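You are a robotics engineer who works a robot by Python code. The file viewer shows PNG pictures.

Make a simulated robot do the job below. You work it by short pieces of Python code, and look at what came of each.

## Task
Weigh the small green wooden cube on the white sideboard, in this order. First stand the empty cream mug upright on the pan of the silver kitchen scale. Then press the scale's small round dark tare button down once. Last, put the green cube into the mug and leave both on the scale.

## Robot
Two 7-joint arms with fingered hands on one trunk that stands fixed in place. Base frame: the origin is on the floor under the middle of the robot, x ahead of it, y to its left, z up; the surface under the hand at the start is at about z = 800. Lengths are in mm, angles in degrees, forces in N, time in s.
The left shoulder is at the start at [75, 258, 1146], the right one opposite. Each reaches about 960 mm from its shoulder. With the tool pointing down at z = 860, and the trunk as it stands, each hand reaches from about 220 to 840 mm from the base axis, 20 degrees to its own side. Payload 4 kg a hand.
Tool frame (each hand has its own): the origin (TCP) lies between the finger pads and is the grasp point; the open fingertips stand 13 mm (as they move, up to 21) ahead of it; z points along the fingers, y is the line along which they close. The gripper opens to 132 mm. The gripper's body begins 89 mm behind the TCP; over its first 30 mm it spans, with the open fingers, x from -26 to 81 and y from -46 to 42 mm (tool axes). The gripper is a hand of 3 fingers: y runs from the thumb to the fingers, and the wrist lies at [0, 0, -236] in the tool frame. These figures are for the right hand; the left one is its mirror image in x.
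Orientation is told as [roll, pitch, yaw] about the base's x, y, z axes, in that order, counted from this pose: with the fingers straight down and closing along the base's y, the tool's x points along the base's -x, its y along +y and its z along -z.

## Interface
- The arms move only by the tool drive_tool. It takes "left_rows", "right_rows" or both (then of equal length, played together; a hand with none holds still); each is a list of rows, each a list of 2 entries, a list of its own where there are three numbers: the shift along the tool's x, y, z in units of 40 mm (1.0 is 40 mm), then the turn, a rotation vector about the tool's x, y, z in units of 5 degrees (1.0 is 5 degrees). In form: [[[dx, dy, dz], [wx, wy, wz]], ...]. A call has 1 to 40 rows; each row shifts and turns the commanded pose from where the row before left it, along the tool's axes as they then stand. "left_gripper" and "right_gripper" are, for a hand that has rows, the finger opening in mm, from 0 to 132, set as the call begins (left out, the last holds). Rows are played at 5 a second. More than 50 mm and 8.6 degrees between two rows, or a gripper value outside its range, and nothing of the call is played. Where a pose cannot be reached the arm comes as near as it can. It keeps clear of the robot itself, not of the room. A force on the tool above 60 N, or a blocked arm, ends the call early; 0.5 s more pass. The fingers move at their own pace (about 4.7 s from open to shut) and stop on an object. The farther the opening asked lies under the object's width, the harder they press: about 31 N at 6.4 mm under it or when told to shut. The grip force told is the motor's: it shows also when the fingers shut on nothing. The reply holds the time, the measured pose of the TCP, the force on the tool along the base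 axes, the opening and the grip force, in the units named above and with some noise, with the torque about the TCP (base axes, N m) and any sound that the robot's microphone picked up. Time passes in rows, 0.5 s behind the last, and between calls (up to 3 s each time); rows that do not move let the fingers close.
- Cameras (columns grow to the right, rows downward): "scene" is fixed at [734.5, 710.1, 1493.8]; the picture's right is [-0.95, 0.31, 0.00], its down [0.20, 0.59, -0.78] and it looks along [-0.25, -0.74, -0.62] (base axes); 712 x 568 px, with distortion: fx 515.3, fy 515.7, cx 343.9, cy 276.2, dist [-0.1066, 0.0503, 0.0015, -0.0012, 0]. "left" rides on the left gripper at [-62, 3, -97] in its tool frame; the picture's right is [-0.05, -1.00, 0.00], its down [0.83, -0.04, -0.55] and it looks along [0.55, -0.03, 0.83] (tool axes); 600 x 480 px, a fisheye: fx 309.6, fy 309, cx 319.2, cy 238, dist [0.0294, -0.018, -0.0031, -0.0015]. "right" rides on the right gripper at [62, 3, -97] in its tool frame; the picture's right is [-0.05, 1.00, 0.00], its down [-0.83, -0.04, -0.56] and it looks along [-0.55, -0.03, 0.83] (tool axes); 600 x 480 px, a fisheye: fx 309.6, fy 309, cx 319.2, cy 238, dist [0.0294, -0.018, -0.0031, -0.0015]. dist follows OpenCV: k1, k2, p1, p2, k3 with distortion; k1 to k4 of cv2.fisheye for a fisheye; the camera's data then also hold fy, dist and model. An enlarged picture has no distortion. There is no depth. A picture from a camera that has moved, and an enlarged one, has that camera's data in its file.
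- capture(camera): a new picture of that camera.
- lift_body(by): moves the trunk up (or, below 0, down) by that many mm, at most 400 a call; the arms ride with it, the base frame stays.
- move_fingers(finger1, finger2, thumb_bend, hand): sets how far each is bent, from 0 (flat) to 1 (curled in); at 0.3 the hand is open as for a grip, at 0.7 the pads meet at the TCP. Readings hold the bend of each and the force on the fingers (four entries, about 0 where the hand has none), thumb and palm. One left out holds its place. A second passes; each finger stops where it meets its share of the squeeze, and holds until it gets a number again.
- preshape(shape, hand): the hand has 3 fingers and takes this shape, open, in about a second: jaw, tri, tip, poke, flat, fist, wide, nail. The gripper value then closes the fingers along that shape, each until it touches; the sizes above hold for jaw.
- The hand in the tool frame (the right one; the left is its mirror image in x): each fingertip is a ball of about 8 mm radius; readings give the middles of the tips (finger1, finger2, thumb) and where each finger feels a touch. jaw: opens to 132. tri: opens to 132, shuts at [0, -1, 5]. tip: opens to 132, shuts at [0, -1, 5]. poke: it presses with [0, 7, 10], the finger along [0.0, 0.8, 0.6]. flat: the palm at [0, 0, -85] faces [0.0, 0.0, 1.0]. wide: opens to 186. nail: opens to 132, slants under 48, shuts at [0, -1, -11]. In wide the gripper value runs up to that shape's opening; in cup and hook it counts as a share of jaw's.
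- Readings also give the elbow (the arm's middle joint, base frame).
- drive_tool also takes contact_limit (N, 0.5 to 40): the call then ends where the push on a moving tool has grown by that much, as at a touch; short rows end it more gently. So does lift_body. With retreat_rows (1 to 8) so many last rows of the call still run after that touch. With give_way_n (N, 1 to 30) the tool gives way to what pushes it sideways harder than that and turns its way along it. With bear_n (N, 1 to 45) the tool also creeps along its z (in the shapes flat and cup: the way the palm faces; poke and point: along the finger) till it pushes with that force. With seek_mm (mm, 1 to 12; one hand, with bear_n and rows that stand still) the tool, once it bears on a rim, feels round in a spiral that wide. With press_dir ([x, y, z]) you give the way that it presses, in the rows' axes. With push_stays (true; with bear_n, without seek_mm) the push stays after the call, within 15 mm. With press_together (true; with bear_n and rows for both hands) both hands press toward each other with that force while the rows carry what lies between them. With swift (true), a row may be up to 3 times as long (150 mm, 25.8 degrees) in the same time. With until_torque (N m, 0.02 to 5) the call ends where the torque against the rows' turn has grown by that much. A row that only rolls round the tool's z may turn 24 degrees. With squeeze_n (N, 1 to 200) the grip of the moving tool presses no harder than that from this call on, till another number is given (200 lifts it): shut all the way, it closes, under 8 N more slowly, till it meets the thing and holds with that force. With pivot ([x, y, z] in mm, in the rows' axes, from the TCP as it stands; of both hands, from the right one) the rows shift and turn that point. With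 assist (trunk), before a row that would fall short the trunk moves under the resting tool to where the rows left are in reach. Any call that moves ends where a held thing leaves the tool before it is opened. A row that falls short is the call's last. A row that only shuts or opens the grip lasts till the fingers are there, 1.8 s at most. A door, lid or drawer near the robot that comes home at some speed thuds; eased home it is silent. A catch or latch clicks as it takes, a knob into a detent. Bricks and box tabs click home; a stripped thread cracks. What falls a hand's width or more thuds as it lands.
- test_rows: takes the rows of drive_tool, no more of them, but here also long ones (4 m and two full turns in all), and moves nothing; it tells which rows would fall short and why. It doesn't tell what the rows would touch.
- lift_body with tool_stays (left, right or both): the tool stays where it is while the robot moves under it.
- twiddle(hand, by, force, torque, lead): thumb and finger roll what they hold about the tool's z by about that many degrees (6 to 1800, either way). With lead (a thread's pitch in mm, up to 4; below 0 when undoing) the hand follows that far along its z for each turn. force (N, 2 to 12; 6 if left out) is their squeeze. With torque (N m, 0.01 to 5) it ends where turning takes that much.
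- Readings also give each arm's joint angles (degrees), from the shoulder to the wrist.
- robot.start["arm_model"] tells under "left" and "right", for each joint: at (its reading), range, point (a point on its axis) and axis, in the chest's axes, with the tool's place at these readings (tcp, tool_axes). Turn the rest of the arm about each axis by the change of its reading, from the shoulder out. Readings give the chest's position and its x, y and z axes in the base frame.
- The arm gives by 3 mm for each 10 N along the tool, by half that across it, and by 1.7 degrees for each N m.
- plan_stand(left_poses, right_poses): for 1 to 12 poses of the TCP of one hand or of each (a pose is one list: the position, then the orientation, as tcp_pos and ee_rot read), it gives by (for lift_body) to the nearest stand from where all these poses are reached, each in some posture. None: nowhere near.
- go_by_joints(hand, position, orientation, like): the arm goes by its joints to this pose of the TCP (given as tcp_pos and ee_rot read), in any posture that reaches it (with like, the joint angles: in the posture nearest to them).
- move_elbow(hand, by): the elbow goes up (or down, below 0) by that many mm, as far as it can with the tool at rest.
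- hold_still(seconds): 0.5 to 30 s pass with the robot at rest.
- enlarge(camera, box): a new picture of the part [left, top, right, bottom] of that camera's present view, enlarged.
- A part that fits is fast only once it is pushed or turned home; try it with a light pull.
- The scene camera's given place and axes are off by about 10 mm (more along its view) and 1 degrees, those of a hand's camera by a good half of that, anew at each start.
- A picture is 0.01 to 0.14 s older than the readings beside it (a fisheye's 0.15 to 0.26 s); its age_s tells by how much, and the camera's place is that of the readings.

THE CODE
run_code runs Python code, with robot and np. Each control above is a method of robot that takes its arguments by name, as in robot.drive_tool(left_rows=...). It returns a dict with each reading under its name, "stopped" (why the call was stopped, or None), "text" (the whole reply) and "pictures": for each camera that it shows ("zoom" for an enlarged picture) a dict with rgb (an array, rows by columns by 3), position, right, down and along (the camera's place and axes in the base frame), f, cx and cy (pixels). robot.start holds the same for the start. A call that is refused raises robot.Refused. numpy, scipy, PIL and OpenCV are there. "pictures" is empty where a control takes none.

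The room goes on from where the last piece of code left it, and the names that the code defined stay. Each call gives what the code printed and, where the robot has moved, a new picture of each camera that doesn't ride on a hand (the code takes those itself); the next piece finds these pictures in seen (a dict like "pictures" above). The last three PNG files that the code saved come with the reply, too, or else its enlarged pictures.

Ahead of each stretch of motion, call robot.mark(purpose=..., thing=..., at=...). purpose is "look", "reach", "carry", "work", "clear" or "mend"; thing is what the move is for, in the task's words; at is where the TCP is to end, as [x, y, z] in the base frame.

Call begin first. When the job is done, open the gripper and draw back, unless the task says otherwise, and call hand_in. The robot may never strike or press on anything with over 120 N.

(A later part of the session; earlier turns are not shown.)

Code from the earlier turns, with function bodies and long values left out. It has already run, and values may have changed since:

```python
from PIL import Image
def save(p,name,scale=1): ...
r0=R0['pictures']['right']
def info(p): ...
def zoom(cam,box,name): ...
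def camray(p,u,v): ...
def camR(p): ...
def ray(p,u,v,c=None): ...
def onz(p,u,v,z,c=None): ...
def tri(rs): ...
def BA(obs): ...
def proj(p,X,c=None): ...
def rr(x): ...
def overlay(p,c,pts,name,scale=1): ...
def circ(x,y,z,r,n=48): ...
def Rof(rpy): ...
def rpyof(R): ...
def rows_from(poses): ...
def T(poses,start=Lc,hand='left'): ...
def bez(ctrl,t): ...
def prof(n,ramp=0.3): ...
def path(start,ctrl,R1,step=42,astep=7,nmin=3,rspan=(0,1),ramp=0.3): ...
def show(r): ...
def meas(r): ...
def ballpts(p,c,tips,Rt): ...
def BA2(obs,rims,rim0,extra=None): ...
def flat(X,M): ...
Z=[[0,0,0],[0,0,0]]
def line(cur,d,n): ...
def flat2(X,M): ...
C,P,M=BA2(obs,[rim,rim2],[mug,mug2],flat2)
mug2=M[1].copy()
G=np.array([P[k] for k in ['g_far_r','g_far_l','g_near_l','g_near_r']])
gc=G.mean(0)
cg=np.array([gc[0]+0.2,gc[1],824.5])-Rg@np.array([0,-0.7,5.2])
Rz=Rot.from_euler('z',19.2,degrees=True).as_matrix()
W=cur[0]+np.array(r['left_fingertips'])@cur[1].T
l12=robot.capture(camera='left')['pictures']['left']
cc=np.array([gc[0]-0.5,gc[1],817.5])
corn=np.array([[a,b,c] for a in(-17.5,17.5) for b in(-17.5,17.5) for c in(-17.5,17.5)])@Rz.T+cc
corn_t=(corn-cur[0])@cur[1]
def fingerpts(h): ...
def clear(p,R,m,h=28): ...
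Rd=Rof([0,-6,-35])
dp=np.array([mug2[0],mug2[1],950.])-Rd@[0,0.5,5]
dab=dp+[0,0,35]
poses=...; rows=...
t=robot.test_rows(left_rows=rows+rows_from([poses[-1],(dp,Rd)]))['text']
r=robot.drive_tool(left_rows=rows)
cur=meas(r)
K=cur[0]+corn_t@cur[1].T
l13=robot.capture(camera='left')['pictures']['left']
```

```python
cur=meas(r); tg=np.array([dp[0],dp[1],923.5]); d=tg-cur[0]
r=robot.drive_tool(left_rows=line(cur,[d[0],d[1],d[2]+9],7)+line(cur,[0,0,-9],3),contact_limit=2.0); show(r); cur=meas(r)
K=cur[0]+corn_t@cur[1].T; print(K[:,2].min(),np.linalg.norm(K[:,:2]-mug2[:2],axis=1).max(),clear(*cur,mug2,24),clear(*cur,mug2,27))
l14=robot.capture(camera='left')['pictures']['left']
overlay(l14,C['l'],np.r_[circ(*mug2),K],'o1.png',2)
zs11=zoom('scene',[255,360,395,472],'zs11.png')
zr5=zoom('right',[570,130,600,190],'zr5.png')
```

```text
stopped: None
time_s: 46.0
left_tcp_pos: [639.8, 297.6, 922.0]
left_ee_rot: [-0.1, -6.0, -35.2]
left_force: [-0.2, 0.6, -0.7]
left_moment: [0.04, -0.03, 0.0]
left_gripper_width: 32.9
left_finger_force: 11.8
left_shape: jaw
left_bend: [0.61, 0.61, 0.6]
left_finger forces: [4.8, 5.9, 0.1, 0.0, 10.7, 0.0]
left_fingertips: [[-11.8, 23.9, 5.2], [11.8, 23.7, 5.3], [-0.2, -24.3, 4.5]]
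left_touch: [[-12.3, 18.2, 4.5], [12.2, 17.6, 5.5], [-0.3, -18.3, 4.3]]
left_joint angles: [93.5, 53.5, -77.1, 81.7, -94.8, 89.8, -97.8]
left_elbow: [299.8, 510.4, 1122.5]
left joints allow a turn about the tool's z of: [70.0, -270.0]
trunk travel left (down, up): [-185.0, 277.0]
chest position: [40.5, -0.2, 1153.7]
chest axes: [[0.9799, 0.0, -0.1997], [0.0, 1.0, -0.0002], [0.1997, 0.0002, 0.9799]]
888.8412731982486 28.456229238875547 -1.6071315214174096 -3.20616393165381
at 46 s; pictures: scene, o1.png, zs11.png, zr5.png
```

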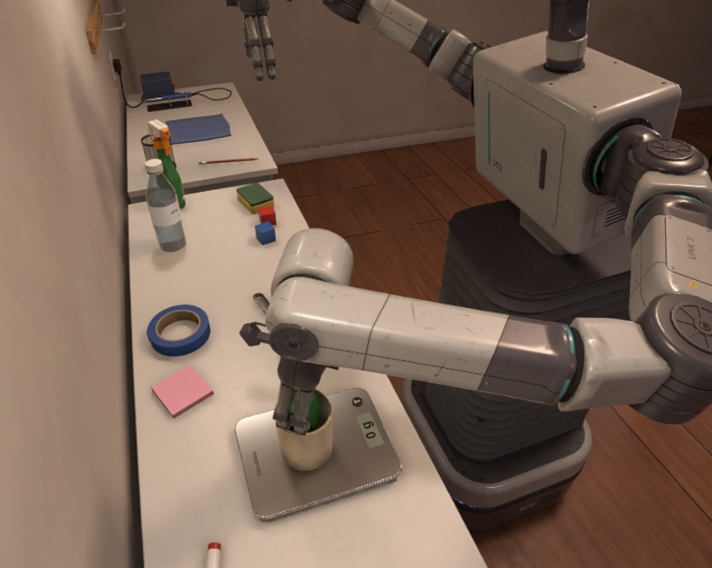

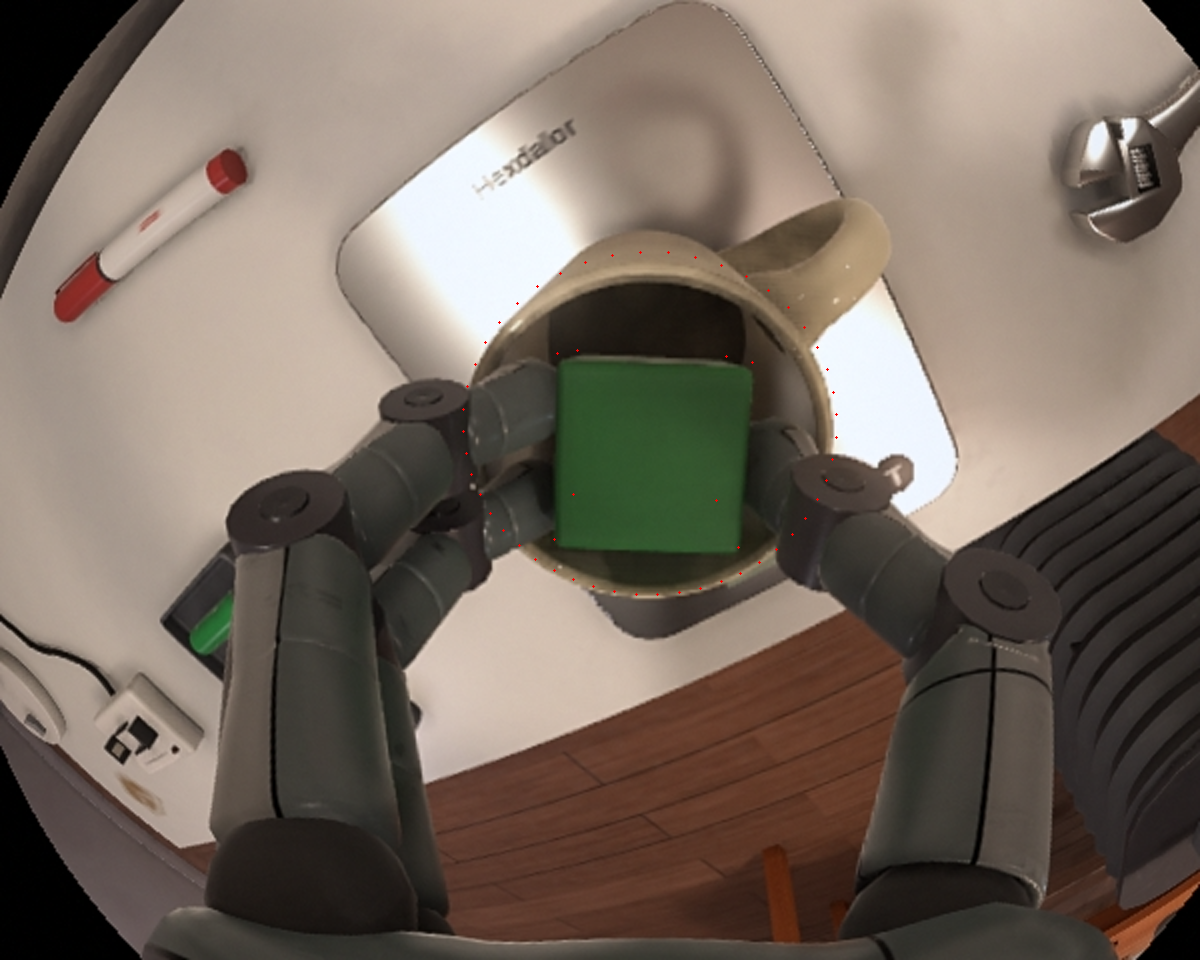

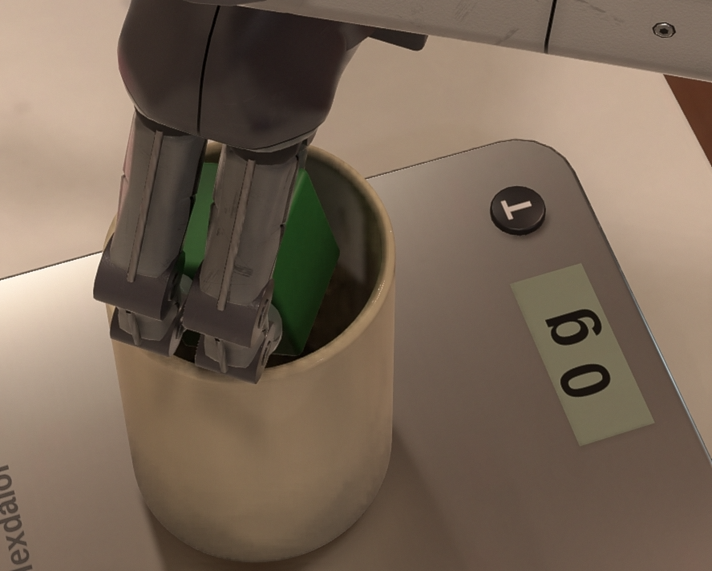

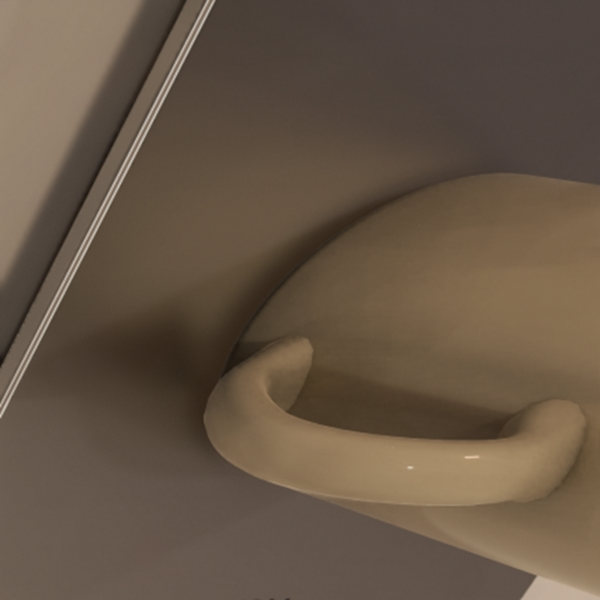

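```python
cur=meas(r)
end=np.array([560,300,1080.])
robot.mark(purpose='clear',thing='small green wooden cube',at=[float(x) for x in end])
r=robot.drive_tool(left_rows=line(cur,[-1.2,-0.3,0.8],1)+[Z,Z],left_gripper=39); show(r); cur=meas(r)
l15=robot.capture(camera='left')['pictures']['left']; save(l15,'l15.png',1.5)
zs12=zoom('scene',[255,360,395,472],'zs12.png')
```

```text
stopped: None
time_s: 46.9
left_tcp_pos: [638.2, 297.3, 922.1]
left_ee_rot: [-0.1, -6.0, -35.2]
left_force: [0.1, -0.3, 0.0]
left_mean force: [0.02, 0.09, 0.23]
left_moment: [-0.01, -0.01, 0.0]
left_gripper_width: 36.7
left_finger_force: 0.1
left_shape: jaw
left_bend: [0.59, 0.59, 0.59]
left_finger forces: [0.1, 0.1, 0.0, 0.0, 0.2, 0.1]
left_fingertips: [[-11.8, 25.5, 5.4], [12.7, 25.9, 4.6], [0.1, -27.5, 4.5]]
left_joint angles: [93.6, 53.6, -77.0, 81.9, -94.7, 89.9, -97.8]
left_elbow: [299.8, 510.4, 1122.5]
left joints allow a turn about the tool's z of: [70.0, -270.0]
trunk travel left (down, up): [-185.0, 277.0]
chest position: [40.4, -0.3, 1153.7]
chest axes: [[0.9799, 0.0, -0.1996], [0.0, 1.0, -0.0001], [0.1996, 0.0001, 0.9799]]
at 47 s; pictures: scene, l15.png, zs12.png
```

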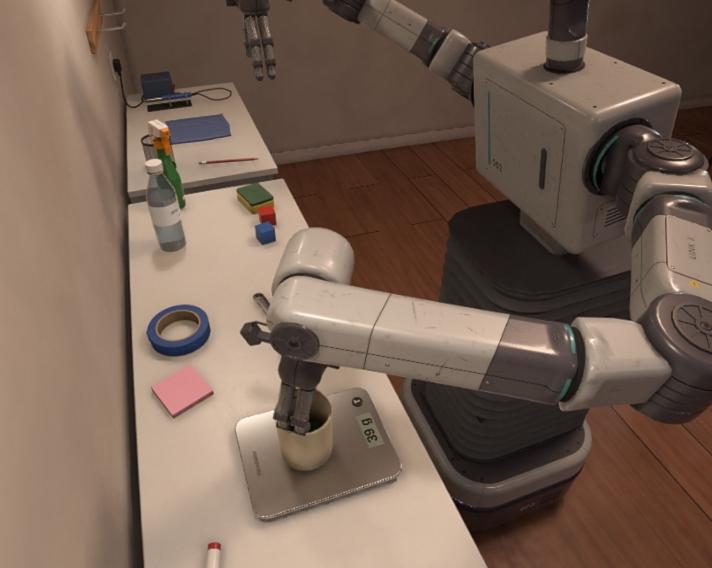

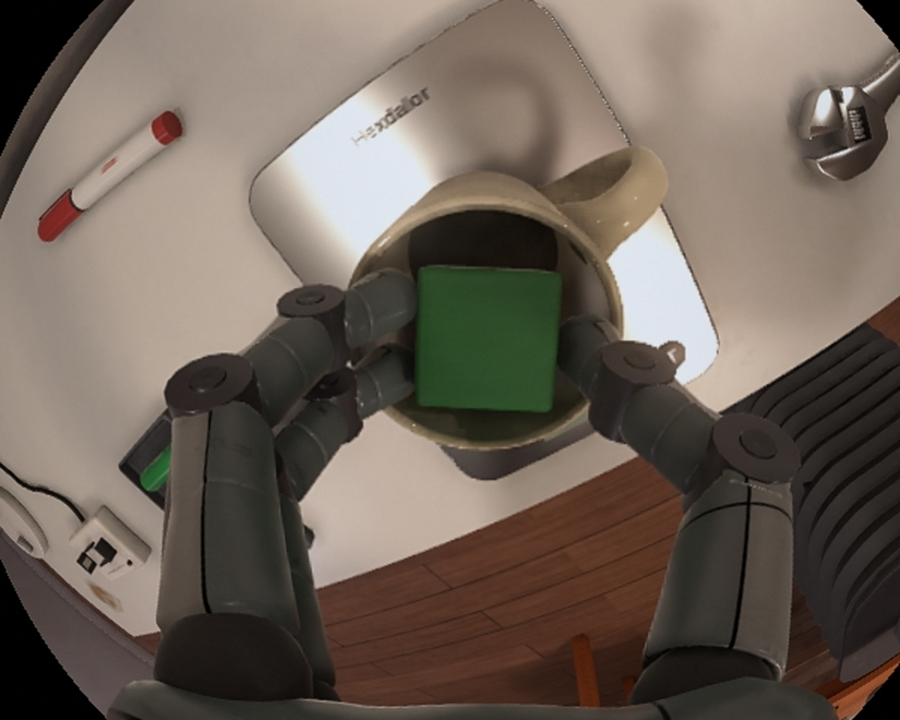

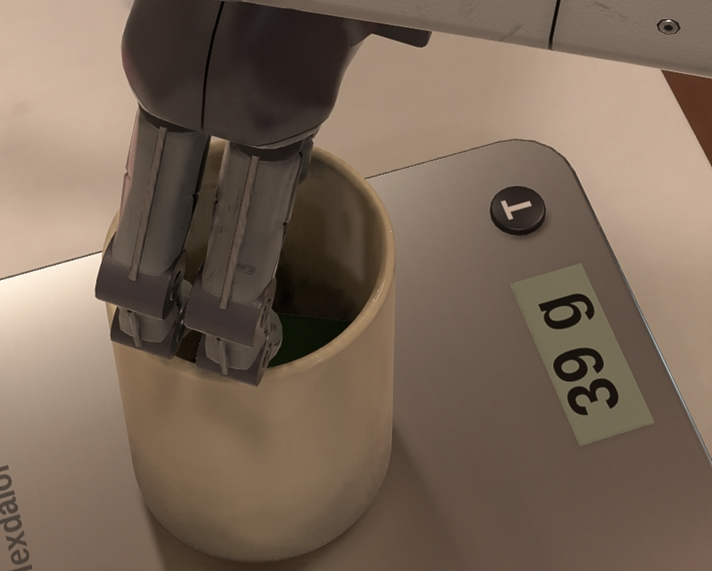

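```python
cur=meas(r)
end=np.array([585,315,1100.])
robot.mark(purpose='clear',thing='mug with the green cube',at=[float(x) for x in end])
rows,poses=path(cur,[cur[0]+[0,0,110],end],Rof([0,-12,-28]),step=22,ramp=0.12)
print(len(rows),[np.round(p,0) for p,_ in poses[:3]])
t=robot.test_rows(left_rows=rows)['text']; print(t)
if t.startswith('every'):
    r=robot.drive_tool(left_rows=rows,left_gripper=95); show(r)
l16=robot.capture(camera='left')['pictures']['left']; save(l16,'l16.png',1.5)
zs13=zoom('scene',[220,350,420,530],'zs13.png')
r1=robot.capture(camera='right')['pictures']['right']
Image.fromarray(np.hstack([r0['rgb'],r1['rgb']])).save('cmp.png')
```

```text
10 [array([638., 297., 922.]), array([638., 297., 935.]), array([637., 298., 955.])]
every row is in reach
left fingertips at the last pose, as now bent (base frame): [[608.0, 333.0, 1098.0], [587.0, 344.0, 1093.0], [573.0, 291.0, 1096.0]]
stopped: None
time_s: 49.3
left_tcp_pos: [584.8, 315.8, 1101.9]
left_ee_rot: [0.3, -11.9, -28.1]
left_force: [0.6, 0.3, -0.4]
left_moment: [-0.02, 0.01, 0.01]
left_gripper_width: 95.1
left_finger_force: 0.1
left_shape: jaw
left_bend: [0.41, 0.42, 0.42]
left_finger forces: [0.0, 0.0, 0.0, 0.0, 0.0, 0.0]
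left_fingertips: [[-12.0, 55.0, 5.3], [11.7, 54.9, 6.1], [-0.2, -55.9, 4.3]]
left_joint angles: [106.5, 60.8, -69.1, 90.8, -87.9, 103.2, -87.3]
left_elbow: [262.1, 540.6, 1176.5]
left joints allow a turn about the tool's z of: [80.0, -260.0]
trunk travel left (down, up): [-185.0, 277.0]
chest position: [40.9, 0.3, 1153.3]
chest axes: [[0.98, -0.0001, -0.199], [0.0001, 1.0, -0.0003], [0.199, 0.0003, 0.98]]
at 49 s; pictures: scene, l16.png, zs13.png, cmp.png
```

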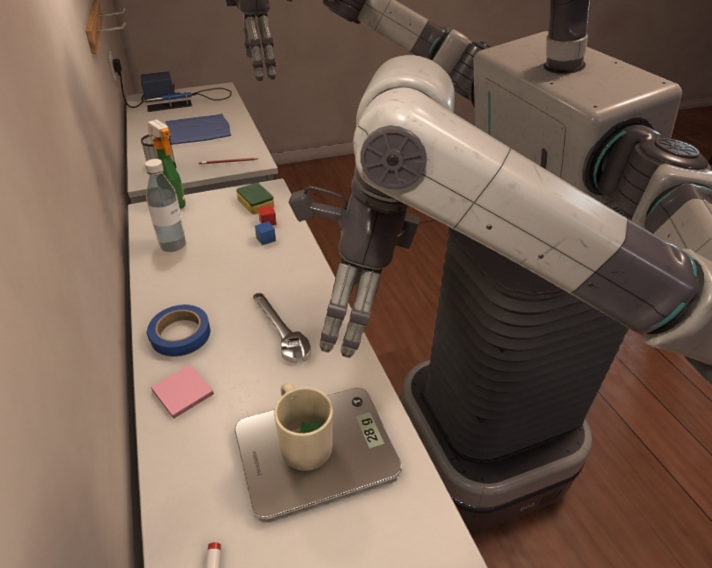

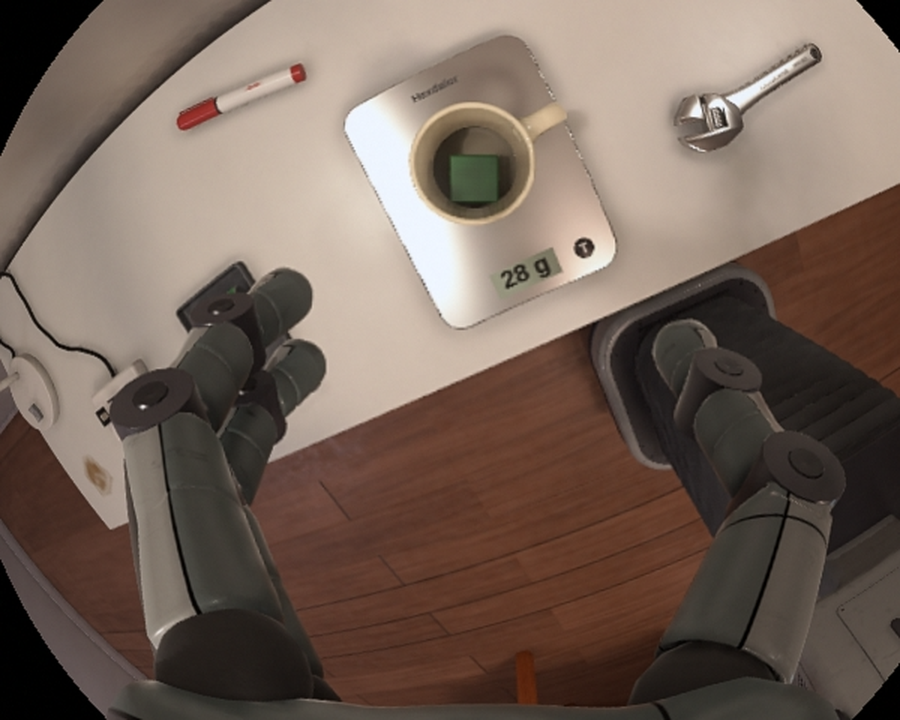

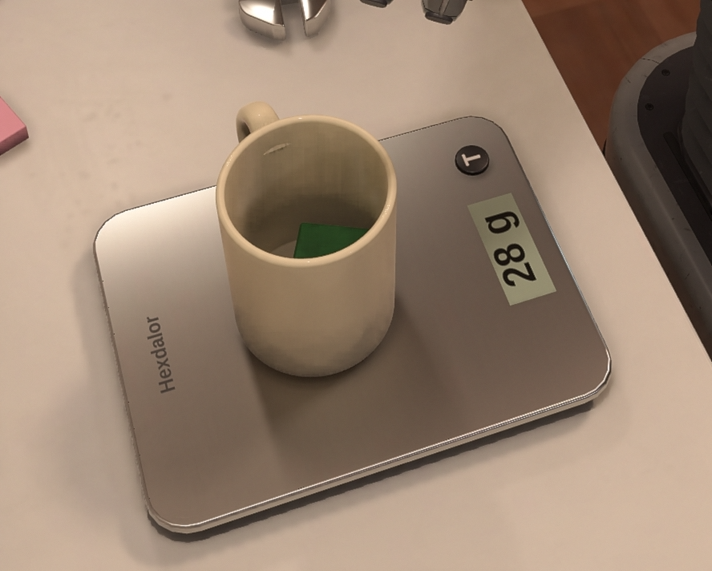

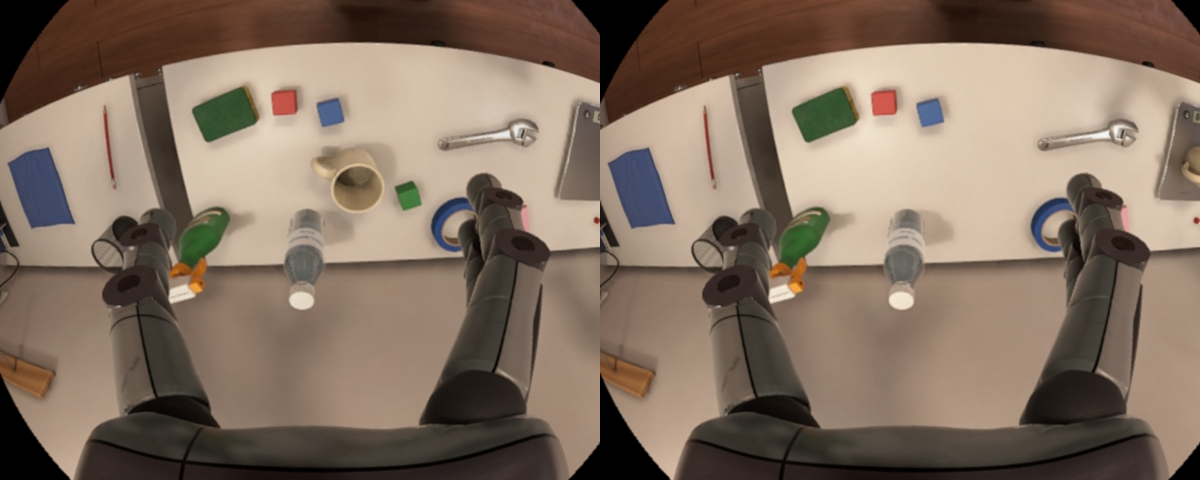

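Request:
hand_in()

```text
Handed in.
```

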